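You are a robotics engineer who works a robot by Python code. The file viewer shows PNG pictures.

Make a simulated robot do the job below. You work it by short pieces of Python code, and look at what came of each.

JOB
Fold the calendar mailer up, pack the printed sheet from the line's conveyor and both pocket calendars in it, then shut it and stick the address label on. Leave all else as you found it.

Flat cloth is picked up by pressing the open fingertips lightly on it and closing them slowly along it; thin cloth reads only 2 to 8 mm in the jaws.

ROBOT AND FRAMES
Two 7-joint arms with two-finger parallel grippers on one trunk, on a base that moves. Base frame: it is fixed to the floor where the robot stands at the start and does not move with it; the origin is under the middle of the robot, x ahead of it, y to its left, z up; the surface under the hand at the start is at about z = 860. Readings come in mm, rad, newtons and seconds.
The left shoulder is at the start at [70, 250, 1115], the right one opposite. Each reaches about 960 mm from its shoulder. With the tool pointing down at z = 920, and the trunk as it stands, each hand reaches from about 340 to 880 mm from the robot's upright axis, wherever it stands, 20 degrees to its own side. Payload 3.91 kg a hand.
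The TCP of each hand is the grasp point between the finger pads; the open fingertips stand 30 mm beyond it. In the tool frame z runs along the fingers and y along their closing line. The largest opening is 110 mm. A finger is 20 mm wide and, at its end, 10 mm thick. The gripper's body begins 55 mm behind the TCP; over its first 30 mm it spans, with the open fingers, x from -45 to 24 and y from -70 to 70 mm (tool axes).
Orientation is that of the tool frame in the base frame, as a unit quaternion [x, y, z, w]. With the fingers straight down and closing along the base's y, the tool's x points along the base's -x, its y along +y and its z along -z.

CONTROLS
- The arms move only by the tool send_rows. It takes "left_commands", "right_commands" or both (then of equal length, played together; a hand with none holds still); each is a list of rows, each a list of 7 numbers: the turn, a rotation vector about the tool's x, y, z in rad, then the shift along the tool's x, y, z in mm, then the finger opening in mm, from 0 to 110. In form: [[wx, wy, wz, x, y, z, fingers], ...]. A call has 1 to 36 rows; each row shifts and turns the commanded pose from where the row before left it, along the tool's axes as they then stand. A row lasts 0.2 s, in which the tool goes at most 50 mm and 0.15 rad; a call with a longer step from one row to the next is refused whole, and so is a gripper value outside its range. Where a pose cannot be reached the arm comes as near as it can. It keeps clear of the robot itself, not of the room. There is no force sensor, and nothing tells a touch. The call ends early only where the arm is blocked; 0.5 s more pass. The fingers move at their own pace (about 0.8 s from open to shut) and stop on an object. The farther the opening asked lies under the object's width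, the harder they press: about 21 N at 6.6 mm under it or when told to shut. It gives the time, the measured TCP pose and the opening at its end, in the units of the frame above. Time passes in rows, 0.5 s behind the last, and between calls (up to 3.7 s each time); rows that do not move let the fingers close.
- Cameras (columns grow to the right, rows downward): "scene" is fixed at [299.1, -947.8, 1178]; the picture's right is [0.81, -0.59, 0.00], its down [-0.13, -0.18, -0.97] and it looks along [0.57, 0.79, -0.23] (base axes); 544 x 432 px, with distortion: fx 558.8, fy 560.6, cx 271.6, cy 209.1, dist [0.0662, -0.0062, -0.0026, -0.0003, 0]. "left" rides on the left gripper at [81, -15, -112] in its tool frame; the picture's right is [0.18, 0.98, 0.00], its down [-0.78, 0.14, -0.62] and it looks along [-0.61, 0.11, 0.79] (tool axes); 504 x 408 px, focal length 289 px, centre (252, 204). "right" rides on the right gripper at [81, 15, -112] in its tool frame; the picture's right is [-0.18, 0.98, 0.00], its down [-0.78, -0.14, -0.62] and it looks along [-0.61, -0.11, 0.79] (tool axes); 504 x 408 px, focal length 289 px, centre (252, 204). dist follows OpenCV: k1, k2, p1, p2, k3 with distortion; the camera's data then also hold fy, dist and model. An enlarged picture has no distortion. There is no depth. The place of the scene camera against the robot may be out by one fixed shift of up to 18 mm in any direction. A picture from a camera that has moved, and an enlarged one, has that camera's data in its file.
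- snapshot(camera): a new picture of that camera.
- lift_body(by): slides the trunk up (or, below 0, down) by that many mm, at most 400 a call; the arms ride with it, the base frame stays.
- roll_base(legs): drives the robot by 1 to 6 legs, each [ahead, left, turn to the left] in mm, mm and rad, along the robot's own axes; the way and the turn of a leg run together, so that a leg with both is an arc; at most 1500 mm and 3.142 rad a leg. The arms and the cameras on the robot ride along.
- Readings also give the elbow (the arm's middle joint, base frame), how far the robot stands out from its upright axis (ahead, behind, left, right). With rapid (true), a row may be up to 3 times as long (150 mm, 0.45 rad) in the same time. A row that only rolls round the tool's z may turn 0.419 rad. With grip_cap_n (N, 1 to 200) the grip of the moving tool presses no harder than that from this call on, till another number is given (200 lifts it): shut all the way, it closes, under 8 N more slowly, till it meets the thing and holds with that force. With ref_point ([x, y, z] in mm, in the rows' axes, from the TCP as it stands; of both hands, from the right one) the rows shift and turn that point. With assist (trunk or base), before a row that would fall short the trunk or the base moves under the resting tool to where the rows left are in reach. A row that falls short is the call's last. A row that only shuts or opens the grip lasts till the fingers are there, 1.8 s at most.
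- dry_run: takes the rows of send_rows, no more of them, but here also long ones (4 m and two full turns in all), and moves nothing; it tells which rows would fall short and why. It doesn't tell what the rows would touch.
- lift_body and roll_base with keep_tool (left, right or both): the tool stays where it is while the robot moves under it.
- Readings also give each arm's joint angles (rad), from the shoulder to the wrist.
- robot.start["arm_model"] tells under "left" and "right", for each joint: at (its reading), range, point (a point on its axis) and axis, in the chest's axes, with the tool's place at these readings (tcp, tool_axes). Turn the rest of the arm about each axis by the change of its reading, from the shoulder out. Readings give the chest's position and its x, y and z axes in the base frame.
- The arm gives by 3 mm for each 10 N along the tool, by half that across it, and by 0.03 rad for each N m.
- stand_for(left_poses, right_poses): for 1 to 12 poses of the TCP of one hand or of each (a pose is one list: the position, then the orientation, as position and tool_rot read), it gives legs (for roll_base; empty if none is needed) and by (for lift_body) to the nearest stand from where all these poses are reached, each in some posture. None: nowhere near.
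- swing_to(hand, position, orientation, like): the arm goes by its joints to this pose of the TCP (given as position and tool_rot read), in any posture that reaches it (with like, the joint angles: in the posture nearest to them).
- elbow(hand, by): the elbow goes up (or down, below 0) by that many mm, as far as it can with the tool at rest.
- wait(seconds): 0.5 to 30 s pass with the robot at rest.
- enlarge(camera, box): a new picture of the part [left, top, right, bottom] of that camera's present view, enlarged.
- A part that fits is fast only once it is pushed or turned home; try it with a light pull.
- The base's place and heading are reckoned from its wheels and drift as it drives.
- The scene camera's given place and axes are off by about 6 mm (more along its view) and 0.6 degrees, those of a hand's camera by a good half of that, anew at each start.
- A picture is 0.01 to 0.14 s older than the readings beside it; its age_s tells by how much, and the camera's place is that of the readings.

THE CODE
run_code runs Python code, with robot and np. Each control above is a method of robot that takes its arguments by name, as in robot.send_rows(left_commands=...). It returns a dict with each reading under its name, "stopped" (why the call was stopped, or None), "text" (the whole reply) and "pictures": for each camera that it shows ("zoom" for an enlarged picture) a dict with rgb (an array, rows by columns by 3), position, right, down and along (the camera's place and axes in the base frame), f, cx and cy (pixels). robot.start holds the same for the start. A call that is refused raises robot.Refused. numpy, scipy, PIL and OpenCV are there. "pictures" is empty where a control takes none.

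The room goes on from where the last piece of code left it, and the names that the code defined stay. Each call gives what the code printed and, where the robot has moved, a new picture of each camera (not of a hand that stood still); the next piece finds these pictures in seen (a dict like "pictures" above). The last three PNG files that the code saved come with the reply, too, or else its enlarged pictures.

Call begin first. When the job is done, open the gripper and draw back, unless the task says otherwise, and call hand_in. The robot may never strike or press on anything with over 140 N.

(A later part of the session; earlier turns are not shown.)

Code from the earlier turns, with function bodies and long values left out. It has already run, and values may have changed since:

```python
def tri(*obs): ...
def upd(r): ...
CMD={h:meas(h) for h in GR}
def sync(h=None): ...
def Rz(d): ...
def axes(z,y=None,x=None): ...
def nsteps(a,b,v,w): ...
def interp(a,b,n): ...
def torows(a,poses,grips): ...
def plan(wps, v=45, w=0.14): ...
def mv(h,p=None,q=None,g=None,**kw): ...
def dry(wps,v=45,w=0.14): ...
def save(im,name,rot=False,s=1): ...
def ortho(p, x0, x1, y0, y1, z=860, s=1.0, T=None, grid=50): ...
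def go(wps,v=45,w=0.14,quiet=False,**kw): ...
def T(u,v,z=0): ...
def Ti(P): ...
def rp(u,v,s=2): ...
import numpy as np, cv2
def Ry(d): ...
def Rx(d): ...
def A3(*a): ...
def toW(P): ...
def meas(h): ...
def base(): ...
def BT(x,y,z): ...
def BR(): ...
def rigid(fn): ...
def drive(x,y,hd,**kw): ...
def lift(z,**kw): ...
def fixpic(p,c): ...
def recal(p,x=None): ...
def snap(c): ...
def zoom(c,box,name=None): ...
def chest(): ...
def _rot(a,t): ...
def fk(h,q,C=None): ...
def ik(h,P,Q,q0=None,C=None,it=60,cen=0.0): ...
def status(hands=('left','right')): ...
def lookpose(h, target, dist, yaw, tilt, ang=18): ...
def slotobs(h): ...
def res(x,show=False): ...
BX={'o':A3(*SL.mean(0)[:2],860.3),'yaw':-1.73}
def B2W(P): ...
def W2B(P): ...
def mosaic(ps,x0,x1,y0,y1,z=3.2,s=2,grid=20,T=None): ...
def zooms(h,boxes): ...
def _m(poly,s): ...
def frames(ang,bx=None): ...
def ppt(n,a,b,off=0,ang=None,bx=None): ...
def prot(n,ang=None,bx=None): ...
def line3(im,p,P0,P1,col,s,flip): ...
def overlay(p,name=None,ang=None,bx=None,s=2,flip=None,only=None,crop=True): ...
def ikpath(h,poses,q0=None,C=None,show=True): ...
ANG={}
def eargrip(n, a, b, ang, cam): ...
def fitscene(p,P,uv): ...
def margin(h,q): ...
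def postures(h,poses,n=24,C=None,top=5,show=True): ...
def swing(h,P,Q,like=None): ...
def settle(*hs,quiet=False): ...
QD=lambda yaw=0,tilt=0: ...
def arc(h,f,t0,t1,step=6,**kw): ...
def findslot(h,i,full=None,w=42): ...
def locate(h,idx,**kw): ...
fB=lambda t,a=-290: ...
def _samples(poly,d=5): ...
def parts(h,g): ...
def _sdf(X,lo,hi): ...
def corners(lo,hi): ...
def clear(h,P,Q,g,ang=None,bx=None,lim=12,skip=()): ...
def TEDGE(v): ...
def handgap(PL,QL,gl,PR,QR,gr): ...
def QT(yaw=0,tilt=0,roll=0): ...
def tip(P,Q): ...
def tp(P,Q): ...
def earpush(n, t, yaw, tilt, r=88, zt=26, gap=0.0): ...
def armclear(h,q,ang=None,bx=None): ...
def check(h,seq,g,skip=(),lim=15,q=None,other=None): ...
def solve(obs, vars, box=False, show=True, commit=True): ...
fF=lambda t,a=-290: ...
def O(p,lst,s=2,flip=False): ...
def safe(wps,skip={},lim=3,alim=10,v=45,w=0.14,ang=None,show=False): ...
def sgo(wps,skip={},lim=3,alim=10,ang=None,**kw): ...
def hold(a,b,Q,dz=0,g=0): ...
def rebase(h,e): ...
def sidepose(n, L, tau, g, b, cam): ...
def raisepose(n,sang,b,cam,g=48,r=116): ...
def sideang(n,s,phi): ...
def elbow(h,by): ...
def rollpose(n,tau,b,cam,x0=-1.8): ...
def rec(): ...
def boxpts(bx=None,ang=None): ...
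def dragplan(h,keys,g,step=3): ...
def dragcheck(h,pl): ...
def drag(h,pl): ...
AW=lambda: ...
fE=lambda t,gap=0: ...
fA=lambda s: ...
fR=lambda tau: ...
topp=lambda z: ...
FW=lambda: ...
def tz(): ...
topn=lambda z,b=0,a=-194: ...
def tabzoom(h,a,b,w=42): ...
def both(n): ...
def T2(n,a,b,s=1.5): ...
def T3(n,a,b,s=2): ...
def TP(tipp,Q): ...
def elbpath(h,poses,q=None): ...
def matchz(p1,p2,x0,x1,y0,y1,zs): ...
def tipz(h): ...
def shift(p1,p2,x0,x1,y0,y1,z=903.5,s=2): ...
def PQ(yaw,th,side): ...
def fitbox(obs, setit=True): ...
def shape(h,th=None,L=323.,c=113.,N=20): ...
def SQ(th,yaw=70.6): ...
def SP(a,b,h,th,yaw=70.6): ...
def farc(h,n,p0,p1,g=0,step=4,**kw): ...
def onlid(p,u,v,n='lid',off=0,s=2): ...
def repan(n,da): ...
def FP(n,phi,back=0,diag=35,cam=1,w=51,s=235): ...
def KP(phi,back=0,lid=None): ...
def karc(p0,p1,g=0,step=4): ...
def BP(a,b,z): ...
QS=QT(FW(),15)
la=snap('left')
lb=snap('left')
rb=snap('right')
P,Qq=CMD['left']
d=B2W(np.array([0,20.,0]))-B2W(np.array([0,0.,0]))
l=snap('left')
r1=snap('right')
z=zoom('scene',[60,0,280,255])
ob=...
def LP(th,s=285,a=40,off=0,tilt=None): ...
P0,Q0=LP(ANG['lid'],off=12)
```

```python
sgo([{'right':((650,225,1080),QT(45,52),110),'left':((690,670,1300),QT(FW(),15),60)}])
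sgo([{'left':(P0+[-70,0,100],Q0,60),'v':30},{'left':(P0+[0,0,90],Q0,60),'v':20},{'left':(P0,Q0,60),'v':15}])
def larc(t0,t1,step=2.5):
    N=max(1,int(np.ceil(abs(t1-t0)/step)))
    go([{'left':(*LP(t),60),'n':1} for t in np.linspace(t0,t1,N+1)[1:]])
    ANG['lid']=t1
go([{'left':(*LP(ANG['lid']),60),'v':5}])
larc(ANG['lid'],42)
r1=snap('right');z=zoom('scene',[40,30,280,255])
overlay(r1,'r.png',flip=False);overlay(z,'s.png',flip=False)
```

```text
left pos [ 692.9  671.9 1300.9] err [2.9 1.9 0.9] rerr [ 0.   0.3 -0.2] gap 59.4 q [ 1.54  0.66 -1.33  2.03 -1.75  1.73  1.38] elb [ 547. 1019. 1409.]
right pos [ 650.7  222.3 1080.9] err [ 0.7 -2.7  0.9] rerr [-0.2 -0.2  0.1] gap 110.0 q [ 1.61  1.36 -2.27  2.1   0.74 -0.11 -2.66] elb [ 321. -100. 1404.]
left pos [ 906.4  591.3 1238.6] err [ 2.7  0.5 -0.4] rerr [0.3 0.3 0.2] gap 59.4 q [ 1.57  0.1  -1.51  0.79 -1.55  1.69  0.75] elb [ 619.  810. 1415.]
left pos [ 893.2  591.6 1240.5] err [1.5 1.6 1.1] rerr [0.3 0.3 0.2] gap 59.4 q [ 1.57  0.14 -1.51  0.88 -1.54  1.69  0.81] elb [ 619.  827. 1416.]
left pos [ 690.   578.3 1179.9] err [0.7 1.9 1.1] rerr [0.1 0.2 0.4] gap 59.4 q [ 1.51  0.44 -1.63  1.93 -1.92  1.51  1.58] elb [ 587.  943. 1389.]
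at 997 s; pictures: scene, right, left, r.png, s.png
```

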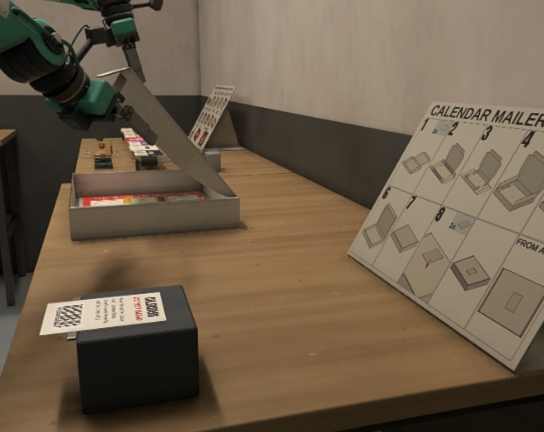

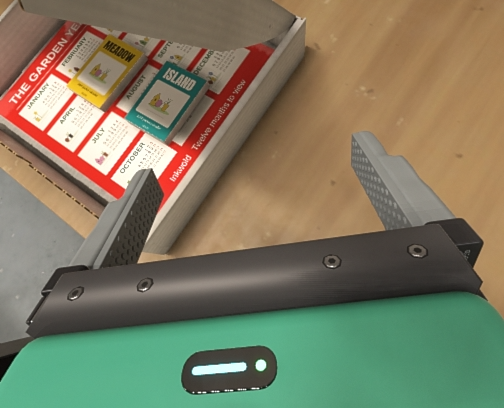

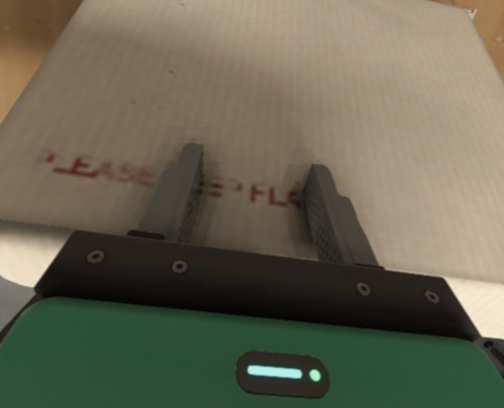

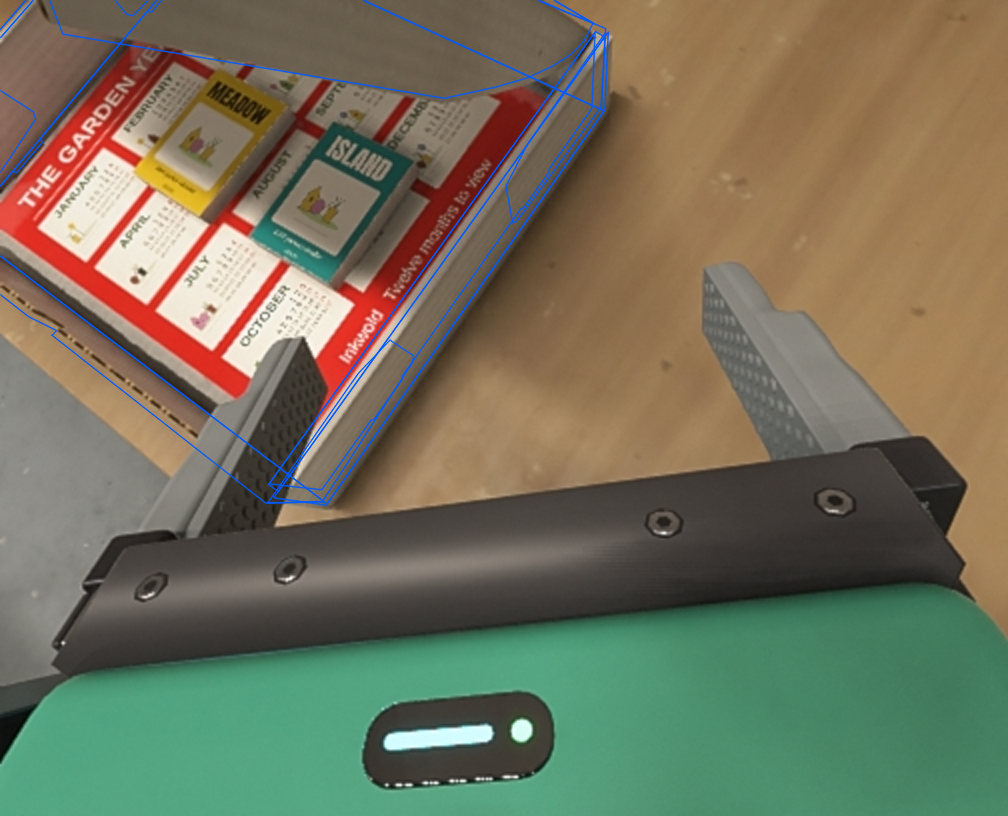

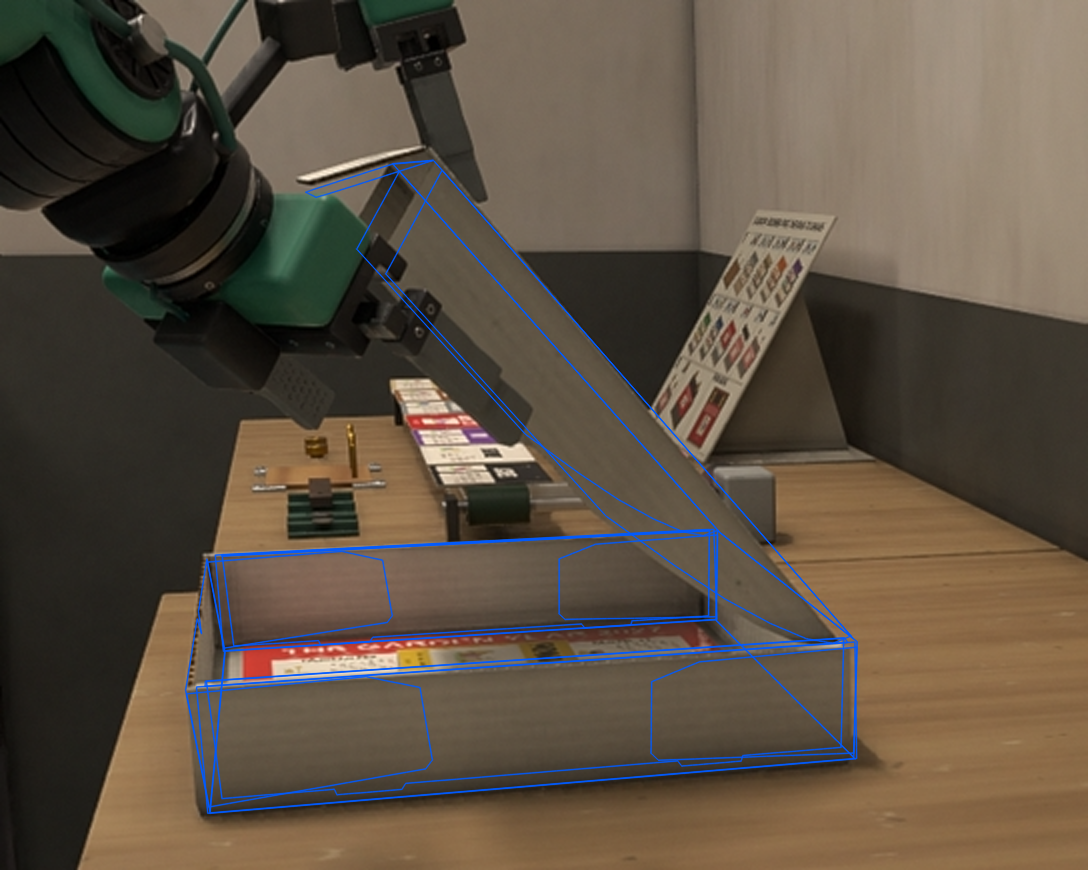

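```python
z1=zoom('right',[240,0,330,73],'z1.png')
z2=zoom('scene',[165,165,255,236],'z2.png')
solve(O(z,[('lid',-189.5,-554.5,424,148),('back',-196,-229,846,639)]),['lid','back'],commit=False)
```

```text
{'lid': 34.9, 'back': 93.5} [701.6 537.1 860.3] 93.83 res [1.5 2. ]
at 999 s; pictures: z1.png, z2.png
```

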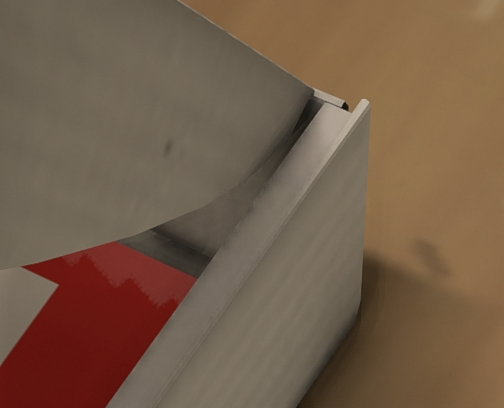

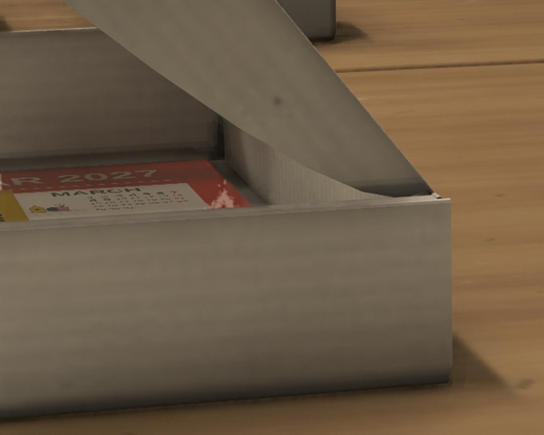

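```python
ANG['back']=92.5;ANG['lid']=36
P,Qq=CMD['left'];c=P-Qq.apply([10,0,-30.]);h=ppt('lid',40,-229);v_=W2B(c)-W2B(h)
sc=np.hypot(v_[1],v_[2]);al=np.degrees(np.arctan2(v_[2],v_[1]));print(sc,al)
_LP=LP
def LP(th,off=0): return _LP(th,s=sc,off=off,tilt=15)
t0=180-92.5-al+0.3
larc(t0,64)
r1=snap('right');z=zoom('scene',[40,90,280,280]);l=snap('left')
overlay(r1,'r.png',flip=False);overlay(z,'s.png',flip=False);save(z,'s2.png',s=2)
```

```text
281.39951176547186 51.880256235142454
left pos [ 606.2  572.6 1072.3] err [0.5 1.7 1.3] rerr [0.  0.3 0.4] gap 59.4 q [ 1.35  0.42 -1.79  2.08 -2.16  1.46  1.81] elb [ 583.  933. 1325.]
at 1001 s; pictures: scene, left, r.png, s.png, s2.png
```

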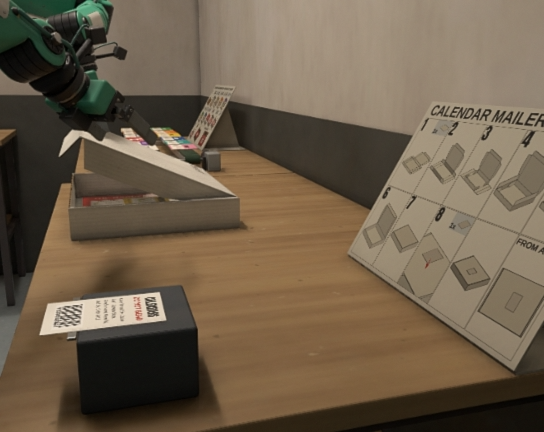

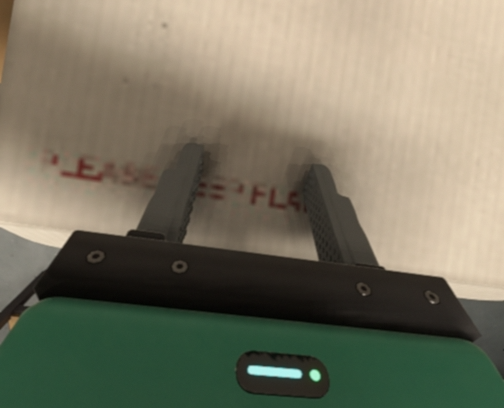

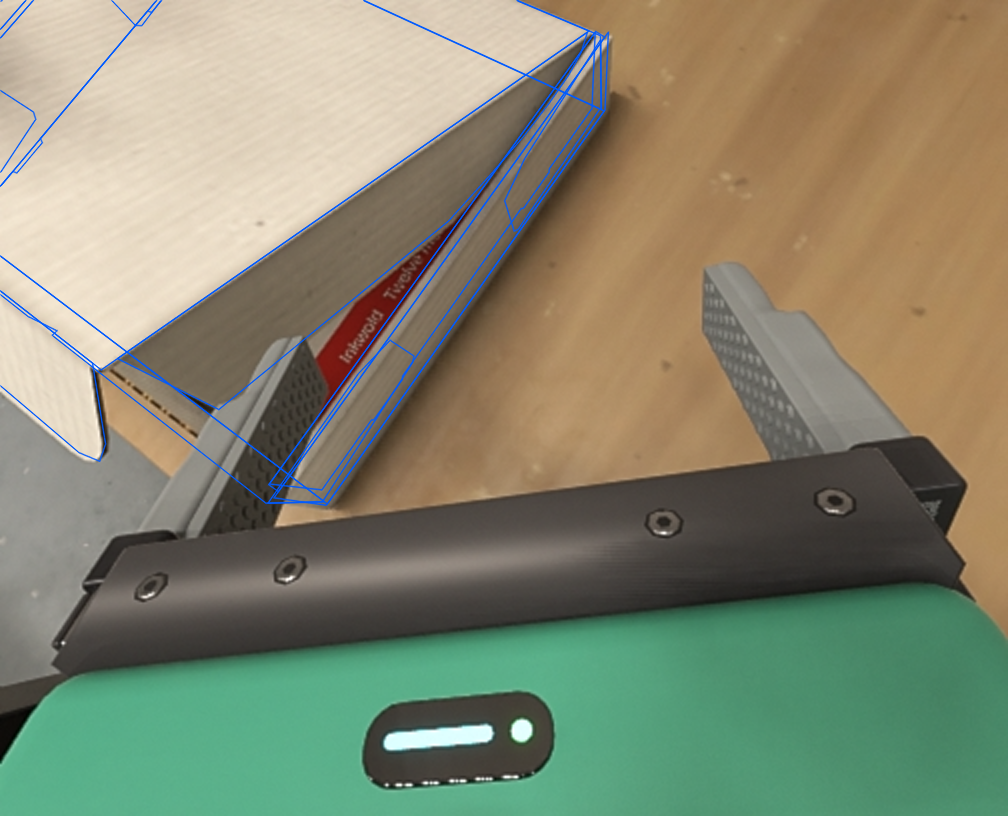

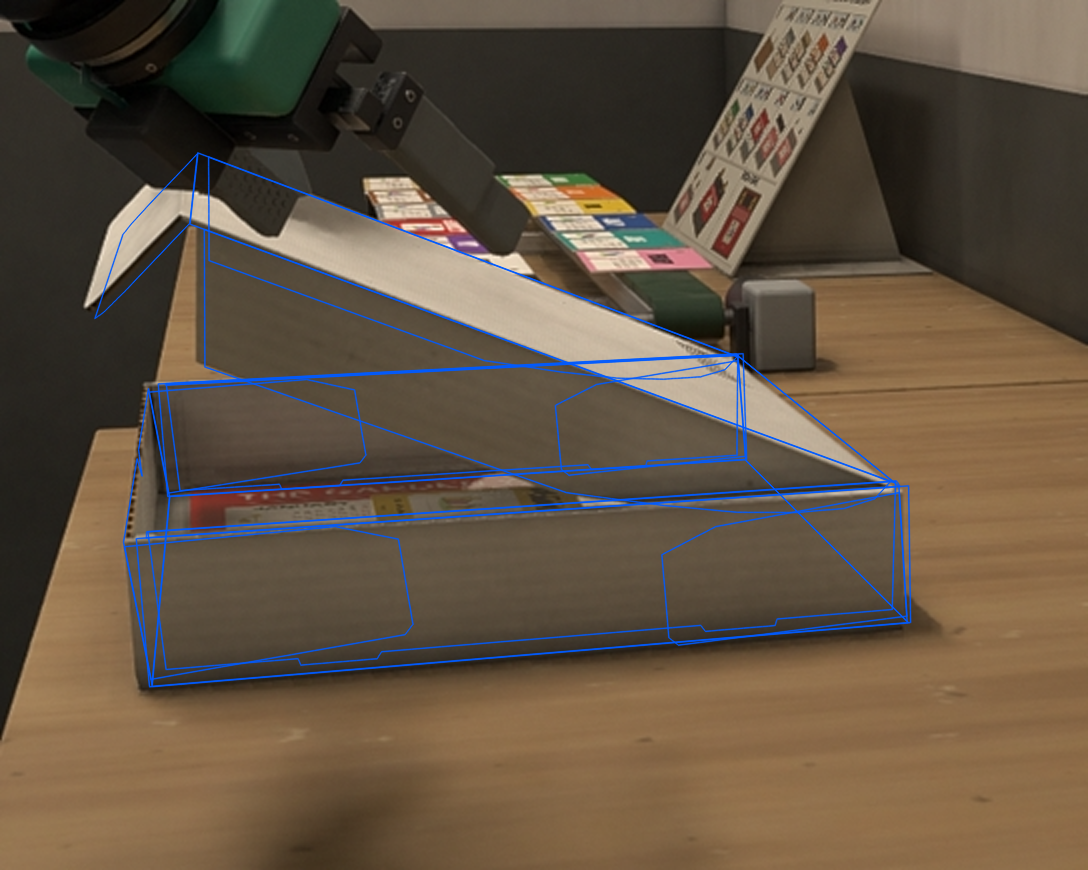

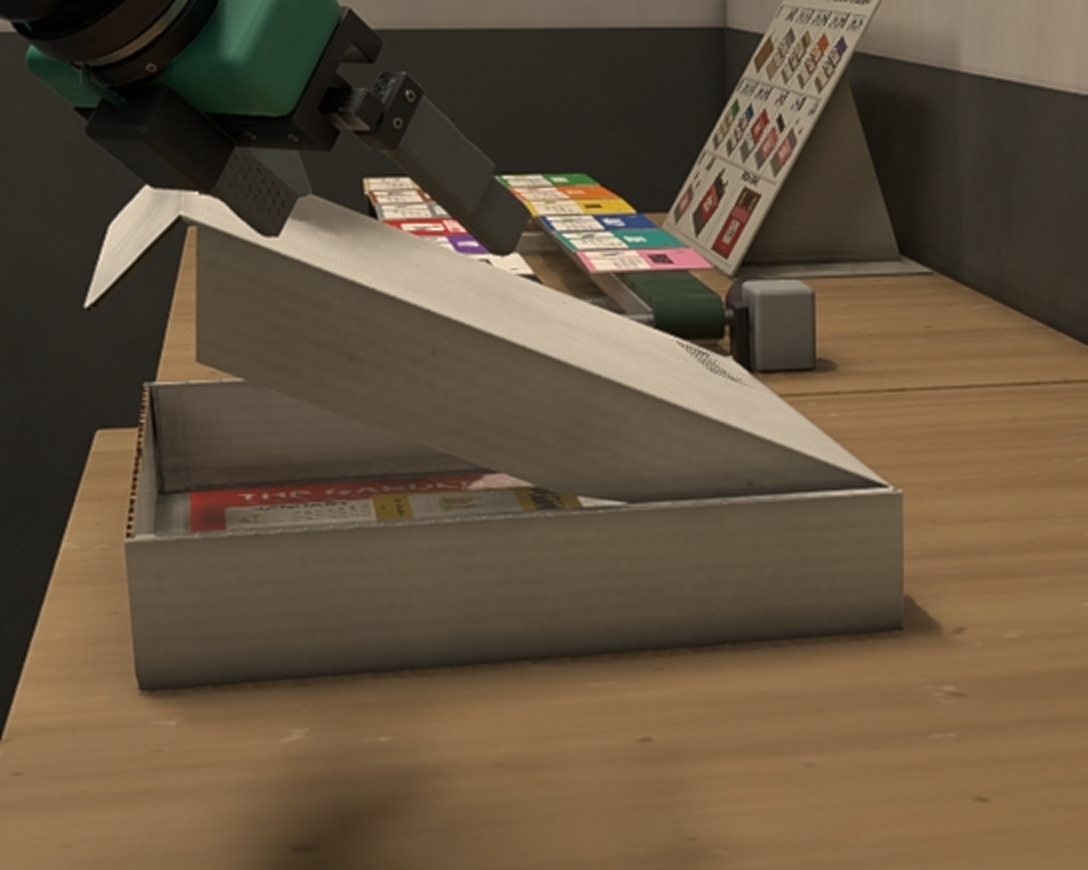

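```python
larc(64,78.5,step=2)
za=zoom('scene',[40,130,280,280]);ra=snap('right')
larc(78.5,54,step=2)
P,Qq=CMD['left']
go([{'left':(P+[0,0,50],Qq,60),'v':15}])
zb=zoom('scene',[40,90,280,280]);r1=snap('right');l=snap('left')
save(za,'s1.png',s=2);save(zb,'s2.png',s=2);save(np.hstack([ra['rgb'],r1['rgb']]),'a.png',s=1.5)
```

```text
left pos [ 585.9  571.8 1004.4] err [0.3 2.3 1.5] rerr [0.1 0.4 0.3] gap 59.4 q [ 1.24  0.39 -1.88  2.02 -2.31  1.4   1.86] elb [ 573.  924. 1283.]
left pos [ 630.5  573.7 1114.3] err [1.2 1.3 0.3] rerr [0.1 0.4 0.3] gap 59.4 q [ 1.4   0.43 -1.72  2.05 -2.06  1.49  1.74] elb [ 585.  942. 1349.]
left pos [ 630.7  574.  1165.7] err [1.4 1.6 1.7] rerr [0.1 0.4 0.3] gap 59.4 q [ 1.48  0.44 -1.66  2.09 -1.96  1.54  1.74] elb [ 589.  942. 1380.]
at 1008 s; pictures: scene, left, s1.png, s2.png, a.png
```

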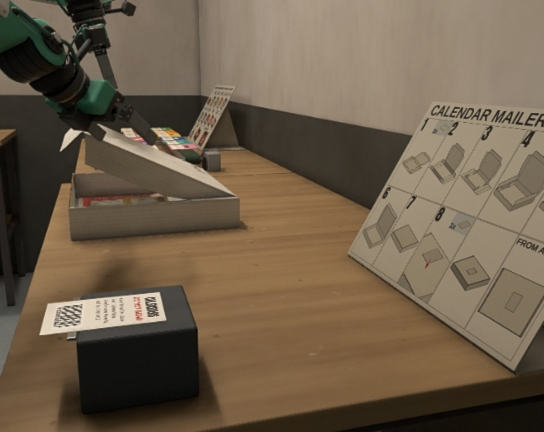

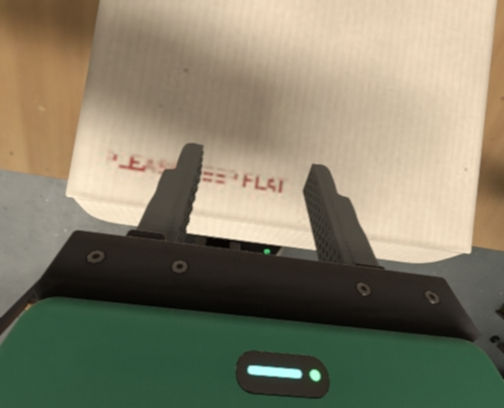

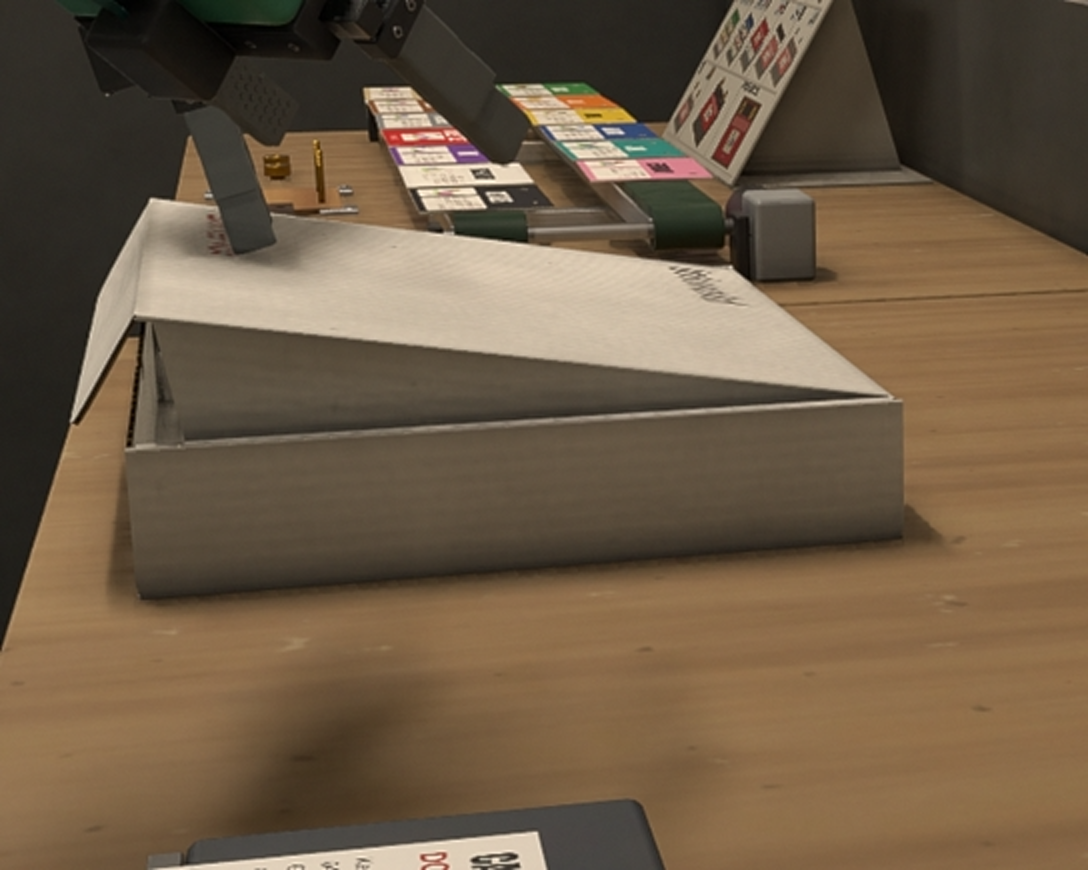

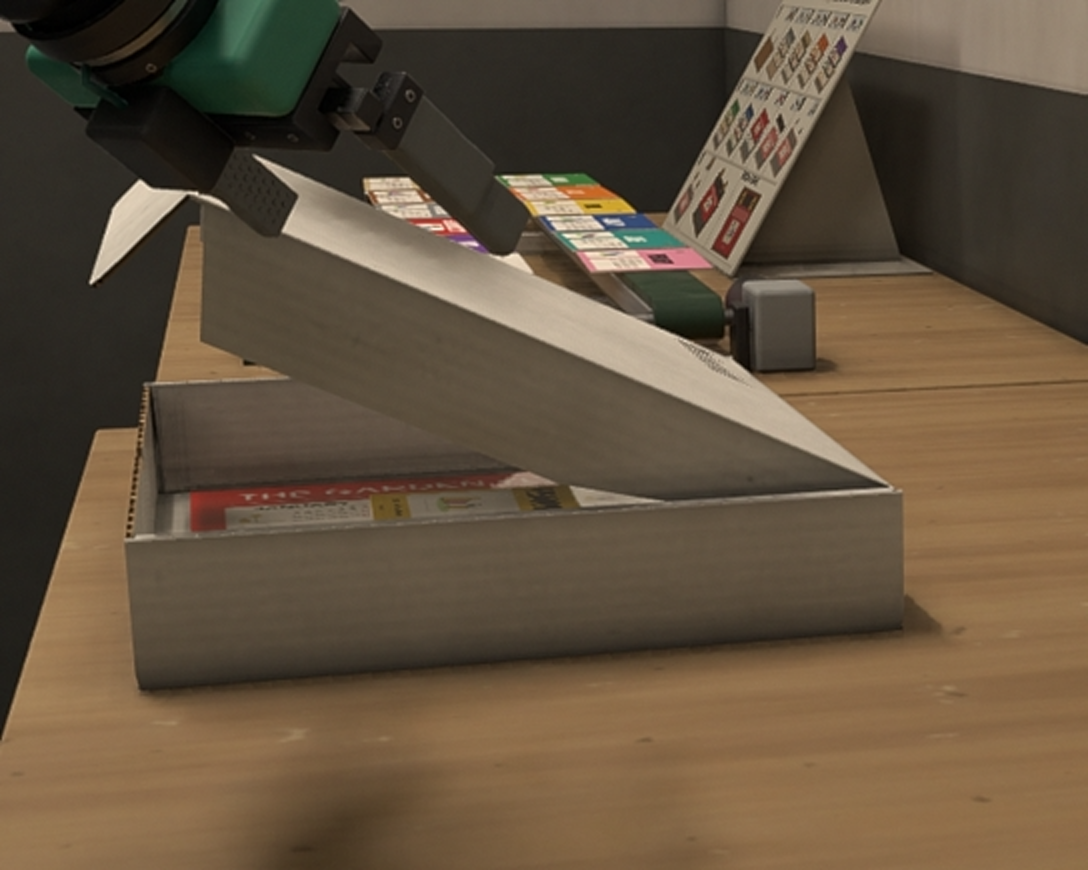

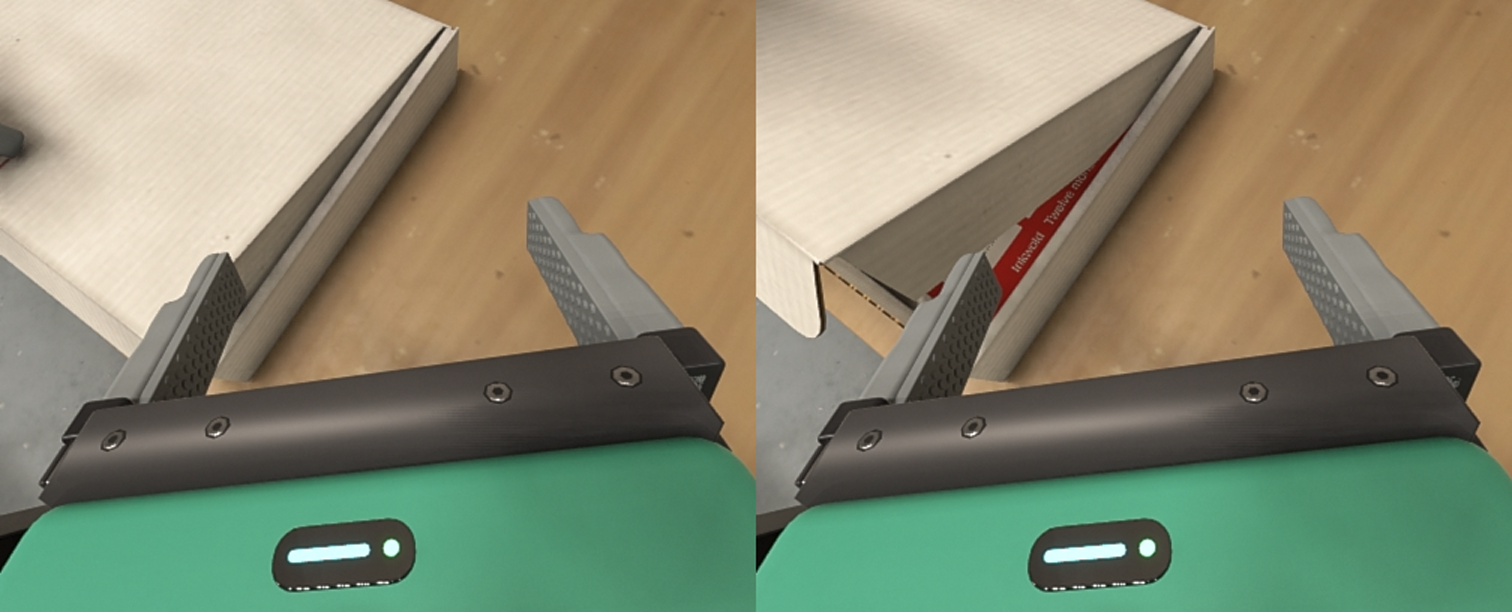

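```python
ANG['lid']=61.5;ANG['tuck']=66
sgo([{'left':((690,770,1150),QT(-22,35),110),'v':25}])
l=snap('left');r1=snap('right');z=zoom('scene',[40,90,280,280])
overlay(l,'l.png',flip=False);overlay(r1,'r.png',flip=False);overlay(z,'s.png',flip=False)
```

```text
left pos [ 690.3  771.9 1150.7] err [0.3 1.9 0.7] rerr [0.3 0.3 0.2] gap 110.1 q [ 1.51  1.09 -1.81  2.22 -2.28  0.96  0.98] elb [ 422. 1134. 1392.]
at 1011 s; pictures: scene, left, l.png, r.png, s.png
```

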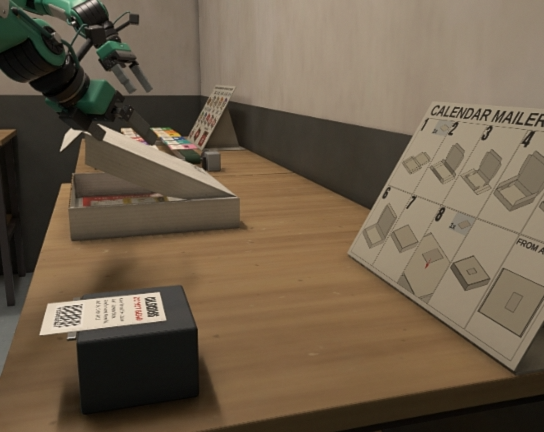

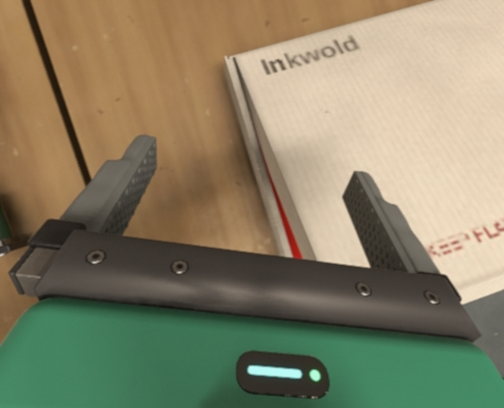

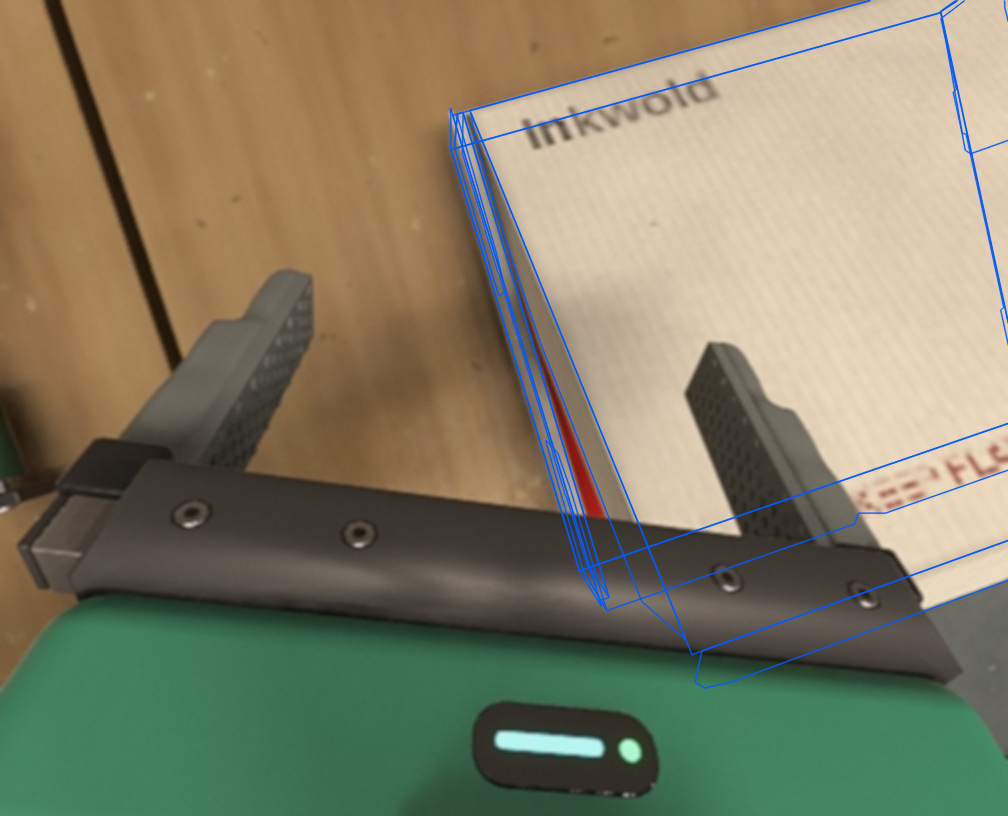

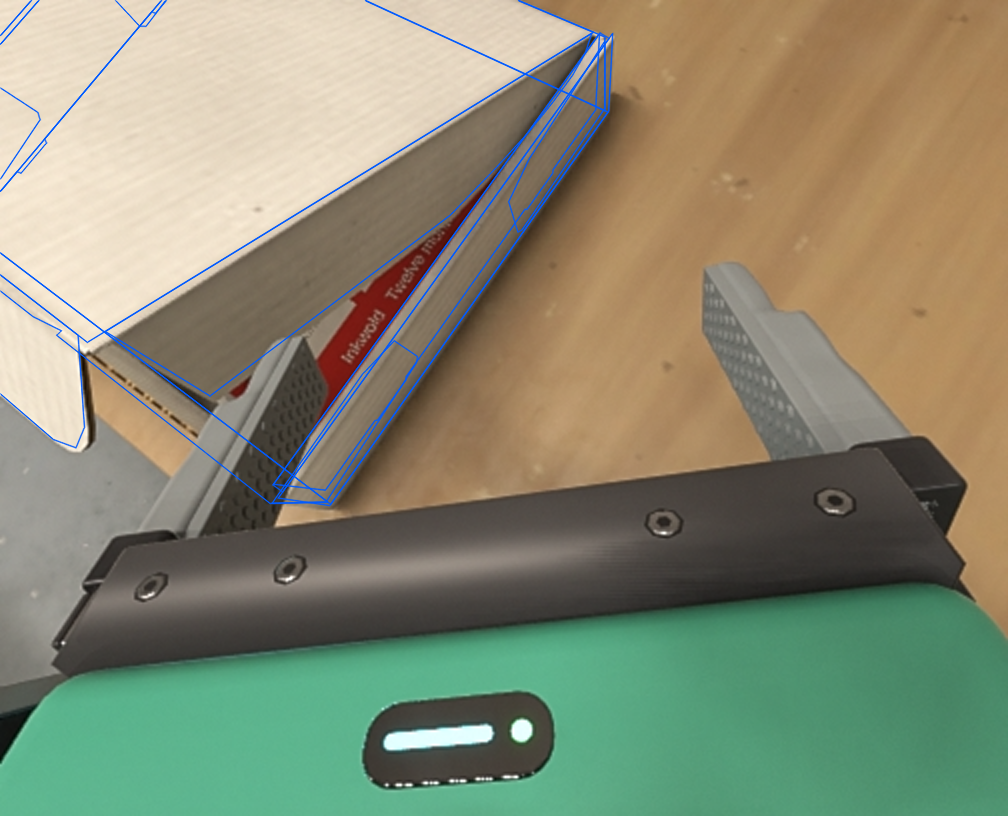

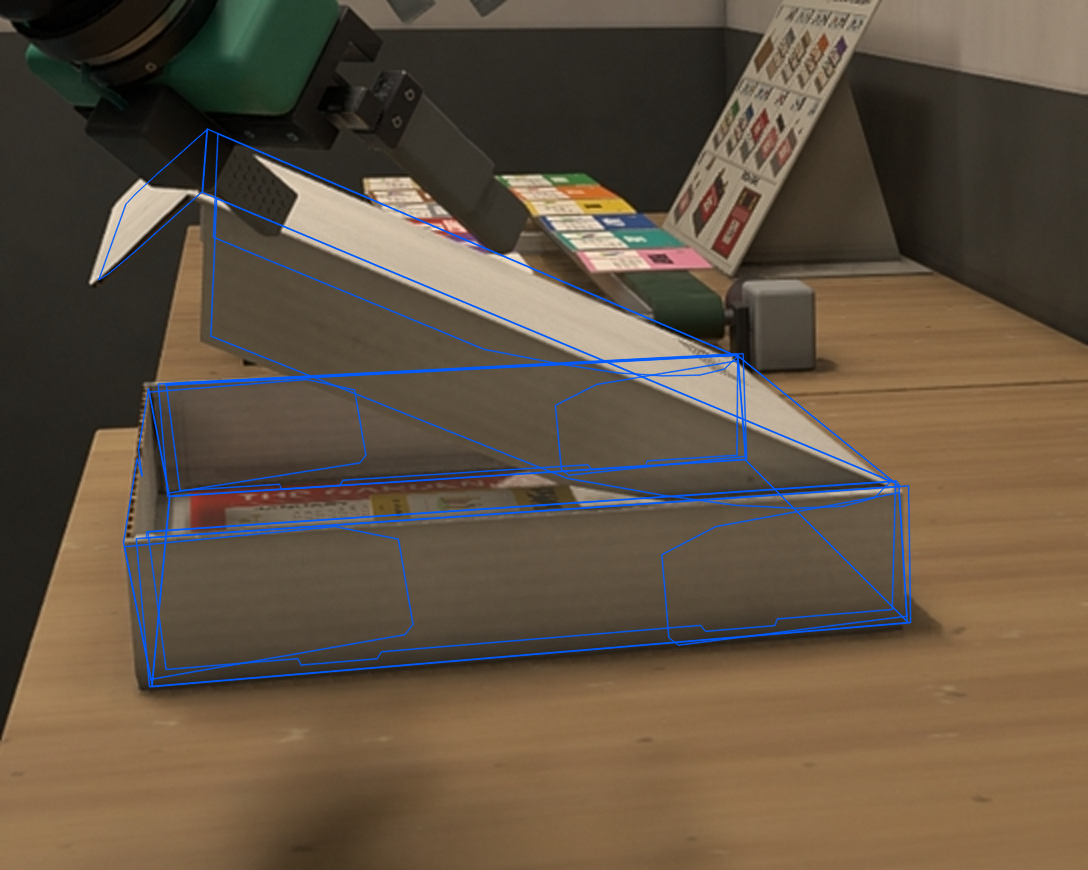

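```python
ob=O(z,[('ln',-242,-528,202,341),('sn',-263,-166,901,491),('sn',-263,166,127,542),('front',196,228,146,384),('front',-196,228,129,536),('tuck',-177.5,-605,92,281)])
ob+=O(r1,[('lid',-189.5,-553,88,352),('ln',-242,-528,217,401),('sn',-263,-166,610,38),('tuck',-177.5,-605,88,445)])+O(l,[('sf',263,-166,452,112)])
solve(ob,['lid','tuck','front','back'],box=True)
QK=QT(FW(),8)
def KB(b,z,a=10): return TP(BP(a,b,860.3+z),QK),QK
elbpath('left',[KB(-190,160),KB(-190,35),KB(-179,35)])
def VQ(pitch):   # pitch below horizontal; closing line vertical; camera to the right
    zt=Rz(FW()).apply([np.cos(np.radians(pitch)),0,-np.sin(np.radians(pitch))])
    return axes(zt,x=Rz(FW()).apply([0,-1.,0]))
def VP(al,phi,pitch,g=50,d2=32,a=-35,back=0):
    an=dict(ANG,lid=180-ANG['back']-al,tuck=phi)
    P2=ppt('tuck',a,-553-d2,-1.5,an);Q=VQ(pitch);zt=Q.apply([0,0,1.])
    up=np.cross(zt,Rz(FW()).apply([0,1.,0]));up*=np.sign(up[2])
    P=P2+up*g/2-zt*(30+back)
    c1=P2+up*g;Rl=prot('lid',an);gap1=-(Rl.inv().apply(c1-ppt('lid',0,-553,0,an)))[2]-1.5
    low=W2B(P2-up*10);tp_=W2B(ppt('tuck',a,-611,-1.5,an))
    return P,Q,gap1,low[1:],tp_[1:]
for al,phi in [(25.3,66),(20,68),(14,72),(12.5,85),(12,97),(10,97),(8,96),(7,95)]:
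    for pitch in (20,25,30,35,40,45,50):
        P,Q,g1,low,tp_=VP(al,phi,pitch)
        if g1<3: break
    print(al,phi,'pitch',pitch,'upper gap',round(g1,1),'low corner',np.round(low,1),'tip',np.round(tp_,1))
print('wall top inner',np.round(W2B(ppt('front',-35,228,1.5)),1))
```

```text
{'lid': 63.6, 'tuck': 66.4, 'front': 87.9, 'back': 90.9} [698.2 536.9 860.3] 93.84 res [1.6 2.1 1.2 3.  2.7 4.4 1.2 2.4 0.4 4.1 1.2]
[ 883.  559. 1050.] [ 1.38  0.13 -1.72  0.98 -1.75  1.24  0.98] e 0.0 0.001 elb [ 612.  820. 1331.] wr [ 857.  558. 1238.]
[883. 559. 925.] [ 1.2   0.   -1.76  0.69 -1.79  1.07  0.85] e 0.0 0.001 elb [ 592.  771. 1260.] wr [ 857.  558. 1113.]
[872. 559. 925.] [ 1.2   0.03 -1.77  0.77 -1.81  1.08  0.91] e 0.0 0.0 elb [ 592.  783. 1262.] wr [ 846.  557. 1113.]
25.3 66 pitch 50 upper gap 15.3 low corner [161.8 177.9] tip [173.9 167.4]
20 68 pitch 50 upper gap 12.7 low corner [170.7 147.2] tip [180.4 134.3]
14 72 pitch 50 upper gap 9.0 low corner [176.3 111.2] tip [182.4  95.6]
12.5 85 pitch 50 upper gap 6.4 low corner [171.1  99.2] tip [171.2  80.9]
12 97 pitch 50 upper gap 6.0 low corner [164.9  94.8] tip [159.5  75.3]
10 97 pitch 50 upper gap 4.9 low corner [165.9  83.5] tip [159.6  64. ]
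8 96 pitch 50 upper gap 3.7 low corner [167.1  72.3] tip [160.4  52.8]
7 95 pitch 50 upper gap 3.1 low corner [167.9  66.7] tip [161.1  47.2]
wall top inner [-35.  165.8  64.6]
at 1011 s; pictures: none, as the robot has not moved
```

```python
ANG['back']=91.5;ANG['lid']=63.0
def VV(al,phi,back=0): return VP(al,phi,53,g=48,d2=30,back=back)
VPATH=[(25.5,66.4),(22,67),(18,68),(14.5,69),(13.5,76),(13,85),(12.5,92),(12,97),(10,97),(8,96.5)]
for al,phi in VPATH:
    P,Q,g1,low,tp_=VV(al,phi);print(al,phi,np.round(P),'upper gap',round(g1,1),'low corner',np.round(low,1),'tip',np.round(tp_,1))
postures('right',[VV(25.5,66.4,60)[:2]]+[VV(*p)[:2] for p in VPATH[::3]],top=4)
sgo([{'left':(*KB(-170,260),110),'v':30},{'left':(*KB(-192,150),110),'v':25},{'left':(*KB(-190,35),110),'v':15}])
sgo([{'left':(*KB(-180,35),110),'v':3}],skip={'left':['back','lid']})
l=snap('left');overlay(l,'l.png',flip=False)
```

```text
25.5 66.4 [ 549.  492. 1085.] upper gap 14.2 low corner [160.8 180.5] tip [173.9 168.2]
22 67 [ 543.  491. 1066.] upper gap 12.6 low corner [167.3 160.8] tip [179.2 147. ]
18 68 [ 537.  491. 1042.] upper gap 10.6 low corner [173.2 137.7] tip [183.2 122.2]
14.5 69 [ 533.  491. 1022.] upper gap 8.6 low corner [177.  117.1] tip [185.3 100.4]
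13.5 76 [ 535.  491. 1014.] upper gap 6.8 low corner [174.9 109.3] tip [179.8  90.5]
13 85 [ 539.  491. 1009.] upper gap 5.5 low corner [171.1 104.4] tip [171.7  83.8]
12.5 92 [ 542.  491. 1005.] upper gap 5.0 low corner [167.9 100.5] tip [165.   78.9]
12 97 [ 544.  492. 1002.] upper gap 4.8 low corner [165.7  97.2] tip [160.1  75.3]
10 97 [543. 491. 991.] upper gap 3.6 low corner [166.8  85.9] tip [160.3  64. ]
8 96.5 [542. 491. 979.] upper gap 2.5 low corner [167.8  74.7] tip [160.5  52.7]
0.04 elbz 1009 [-0.03 -0.01 -0.82  2.48  2.66  1.91  2.02] [-0.33 -0.08 -0.56  2.16  2.66  1.3   1.93]
0.04 elbz 1269 [ 1.85  0.07 -2.26  2.48  0.75 -1.45  0.96] [ 1.22  0.33 -2.17  2.16  0.28 -1.54  0.55]
0.04 elbz 1015 [-0.2  -0.19 -0.72  2.48 -0.6  -1.78 -1.35] [-0.22  0.08 -0.68  2.16 -0.43 -1.39 -1.02]
0.04 elbz 1205 [ 1.33  0.36 -1.87  2.48  0.56 -1.83  0.47] [ 1.01  0.44 -1.95  2.16  0.17 -1.59  0.31]
left pos [882.4 561.4 924.7] err [-0.5  2.  -0.3] rerr [0.1 0.4 0.4] gap 110.1 q [ 1.19  0.02 -1.75  0.71 -1.81  1.08  0.87] elb [ 588.  776. 1264.]
left pos [873.6 560.3 924.1] err [ 0.6  1.6 -0.9] rerr [-0.   0.4  0.4] gap 110.1 q [ 1.2   0.04 -1.76  0.78 -1.82  1.08  0.91] elb [ 590.  785. 1266.]
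at 1017 s; pictures: scene, left, l.png
```

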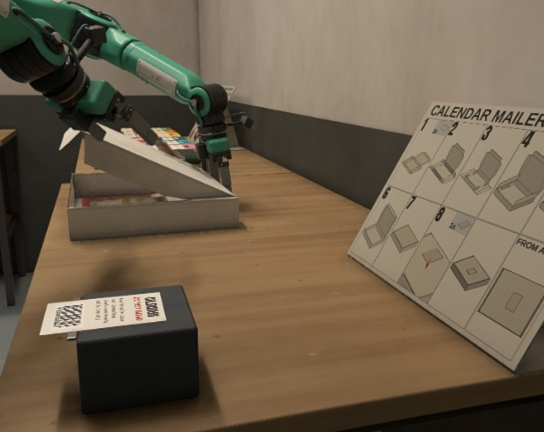

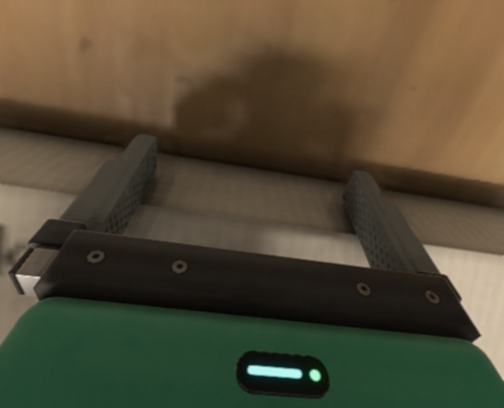

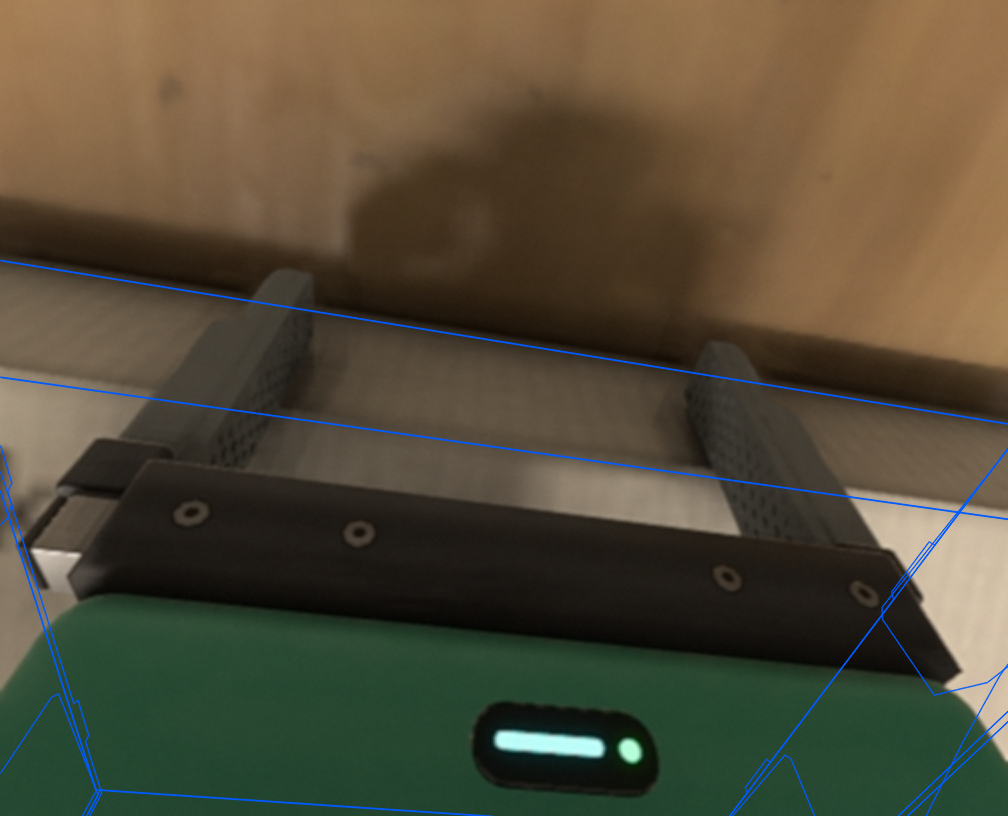

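```python
P0,Q0=VV(25.5,66.4,42)[:2]
way=[((640,230,1120),QT(5,40)),((600,260,1130),Q0),(P0+[5,-100,12],Q0),(P0,Q0)]
elbpath('right',way)
sgo([{'right':(P,Qq,48),'v':25} for P,Qq in way])
r1=snap('right');z=zoom('scene',[20,90,260,280])
overlay(r1,'r.png',flip=False);overlay(z,'s.png',flip=False)
```

```text
[ 640  230 1120] [ 1.27  1.29 -1.75  2.34  0.47 -1.02 -1.82] e 0.1 0.004 elb [ 347.  -92. 1372.] wr [ 518.  219. 1266.]
[ 600  260 1130] [ 1.06  1.26 -1.52  2.46  0.49 -1.21 -0.24] e 0.0 0.013 elb [ 350.  -87. 1345.] wr [ 486.  252. 1282.]
[ 529.  390. 1131.] [ 1.08  0.74 -1.67  2.49  0.39 -1.7   0.08] e 30.7 1.858 elb [ 496.   33. 1267.] wr [ 442.  399. 1270.]
[ 524.  490. 1119.] [ 1.04  0.43 -1.68  2.43  0.37 -1.91  0.19] e 0.1 0.014 elb [ 544.  140. 1224.] wr [ 410.  482. 1271.]
UNSAFE (19, 'right', {}, (198, 'lid'), 11, 1)
UNSAFE (20, 'right', {}, (194, 'tuck'), 19, 1)
UNSAFE (21, 'right', {}, (193, 'tuck'), 25, 1)
UNSAFE (22, 'right', {}, (191, 'lid'), 29, 2)
UNSAFE (23, 'right', {}, (188, 'lid'), 31, 2)
UNSAFE (24, 'right', {}, (189, 'lid'), 22, 1)
UNSAFE (25, 'right', {}, (190, 'lid'), 13, 1)
UNSAFE (26, 'right', {}, (191, 'lid'), 3, 0)
Traceback (most recent call last):
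  File "code194", line 4, in <module>
    sgo([{'right':(P,Qq,48),'v':25} for P,Qq in way])
    ~~~^^^^^^^^^^^^^^^^^^^^^^^^^^^^^^^^^^^^^^^^^^^^^^
  File "code50", line 16, in sgo
    if not safe(wps,skip,lim,alim,kw.get('v',45),kw.get('w',0.14),ang): raise RuntimeError('unsafe')
                                                                        ^^^^^^^^^^^^^^^^^^^^^^^^^^^^
RuntimeError: unsafe
at 1017 s; pictures: none, as the robot has not moved
```

```python
way=[((640,230,1120),QT(5,40)),((620,270,1140),Q0),((595,400,1140),Q0),((555,490,1140),Q0),(P0,Q0)]
elbpath('right',way)
sgo([{'right':(P,Qq,48),'v':25} for P,Qq in way])
r1=snap('right');z=zoom('scene',[20,90,260,280])
overlay(r1,'r.png',flip=False);overlay(z,'s.png',flip=False)
```

```text
[ 640  230 1120] [ 1.27  1.29 -1.75  2.34  0.47 -1.02 -1.82] e 0.1 0.004 elb [ 347.  -92. 1372.] wr [ 518.  219. 1266.]
[ 620  270 1140] [ 1.09  1.21 -1.49  2.43  0.55 -1.25 -0.26] e 0.0 0.008 elb [ 369.  -79. 1340.] wr [ 506.  262. 1292.]
[ 595  400 1140] [ 1.08  0.78 -1.52  2.44  0.47 -1.63 -0.04] e 0.0 0.003 elb [ 489.   22. 1273.] wr [ 481.  392. 1292.]
[ 555  490 1140] [ 1.05  0.45 -1.56  2.4   0.43 -1.89  0.1 ] e 0.2 0.014 elb [ 544.  132. 1230.] wr [ 441.  482. 1292.]
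[ 524.  490. 1119.] [ 0.99  0.43 -1.64  2.43  0.34 -1.92  0.15] e 0.0 0.001 elb [ 535.  139. 1210.] wr [ 410.  482. 1271.]
right pos [ 523.2  490.4 1119.4] err [-0.8  0.3  0.6] rerr [-0.1 -0.   0.2] gap 48.4 q [ 1.07  0.42 -1.7   2.44  0.38 -1.91  0.22] elb [ 549.  143. 1232.]
at 1024 s; pictures: scene, right, r.png, s.png
```

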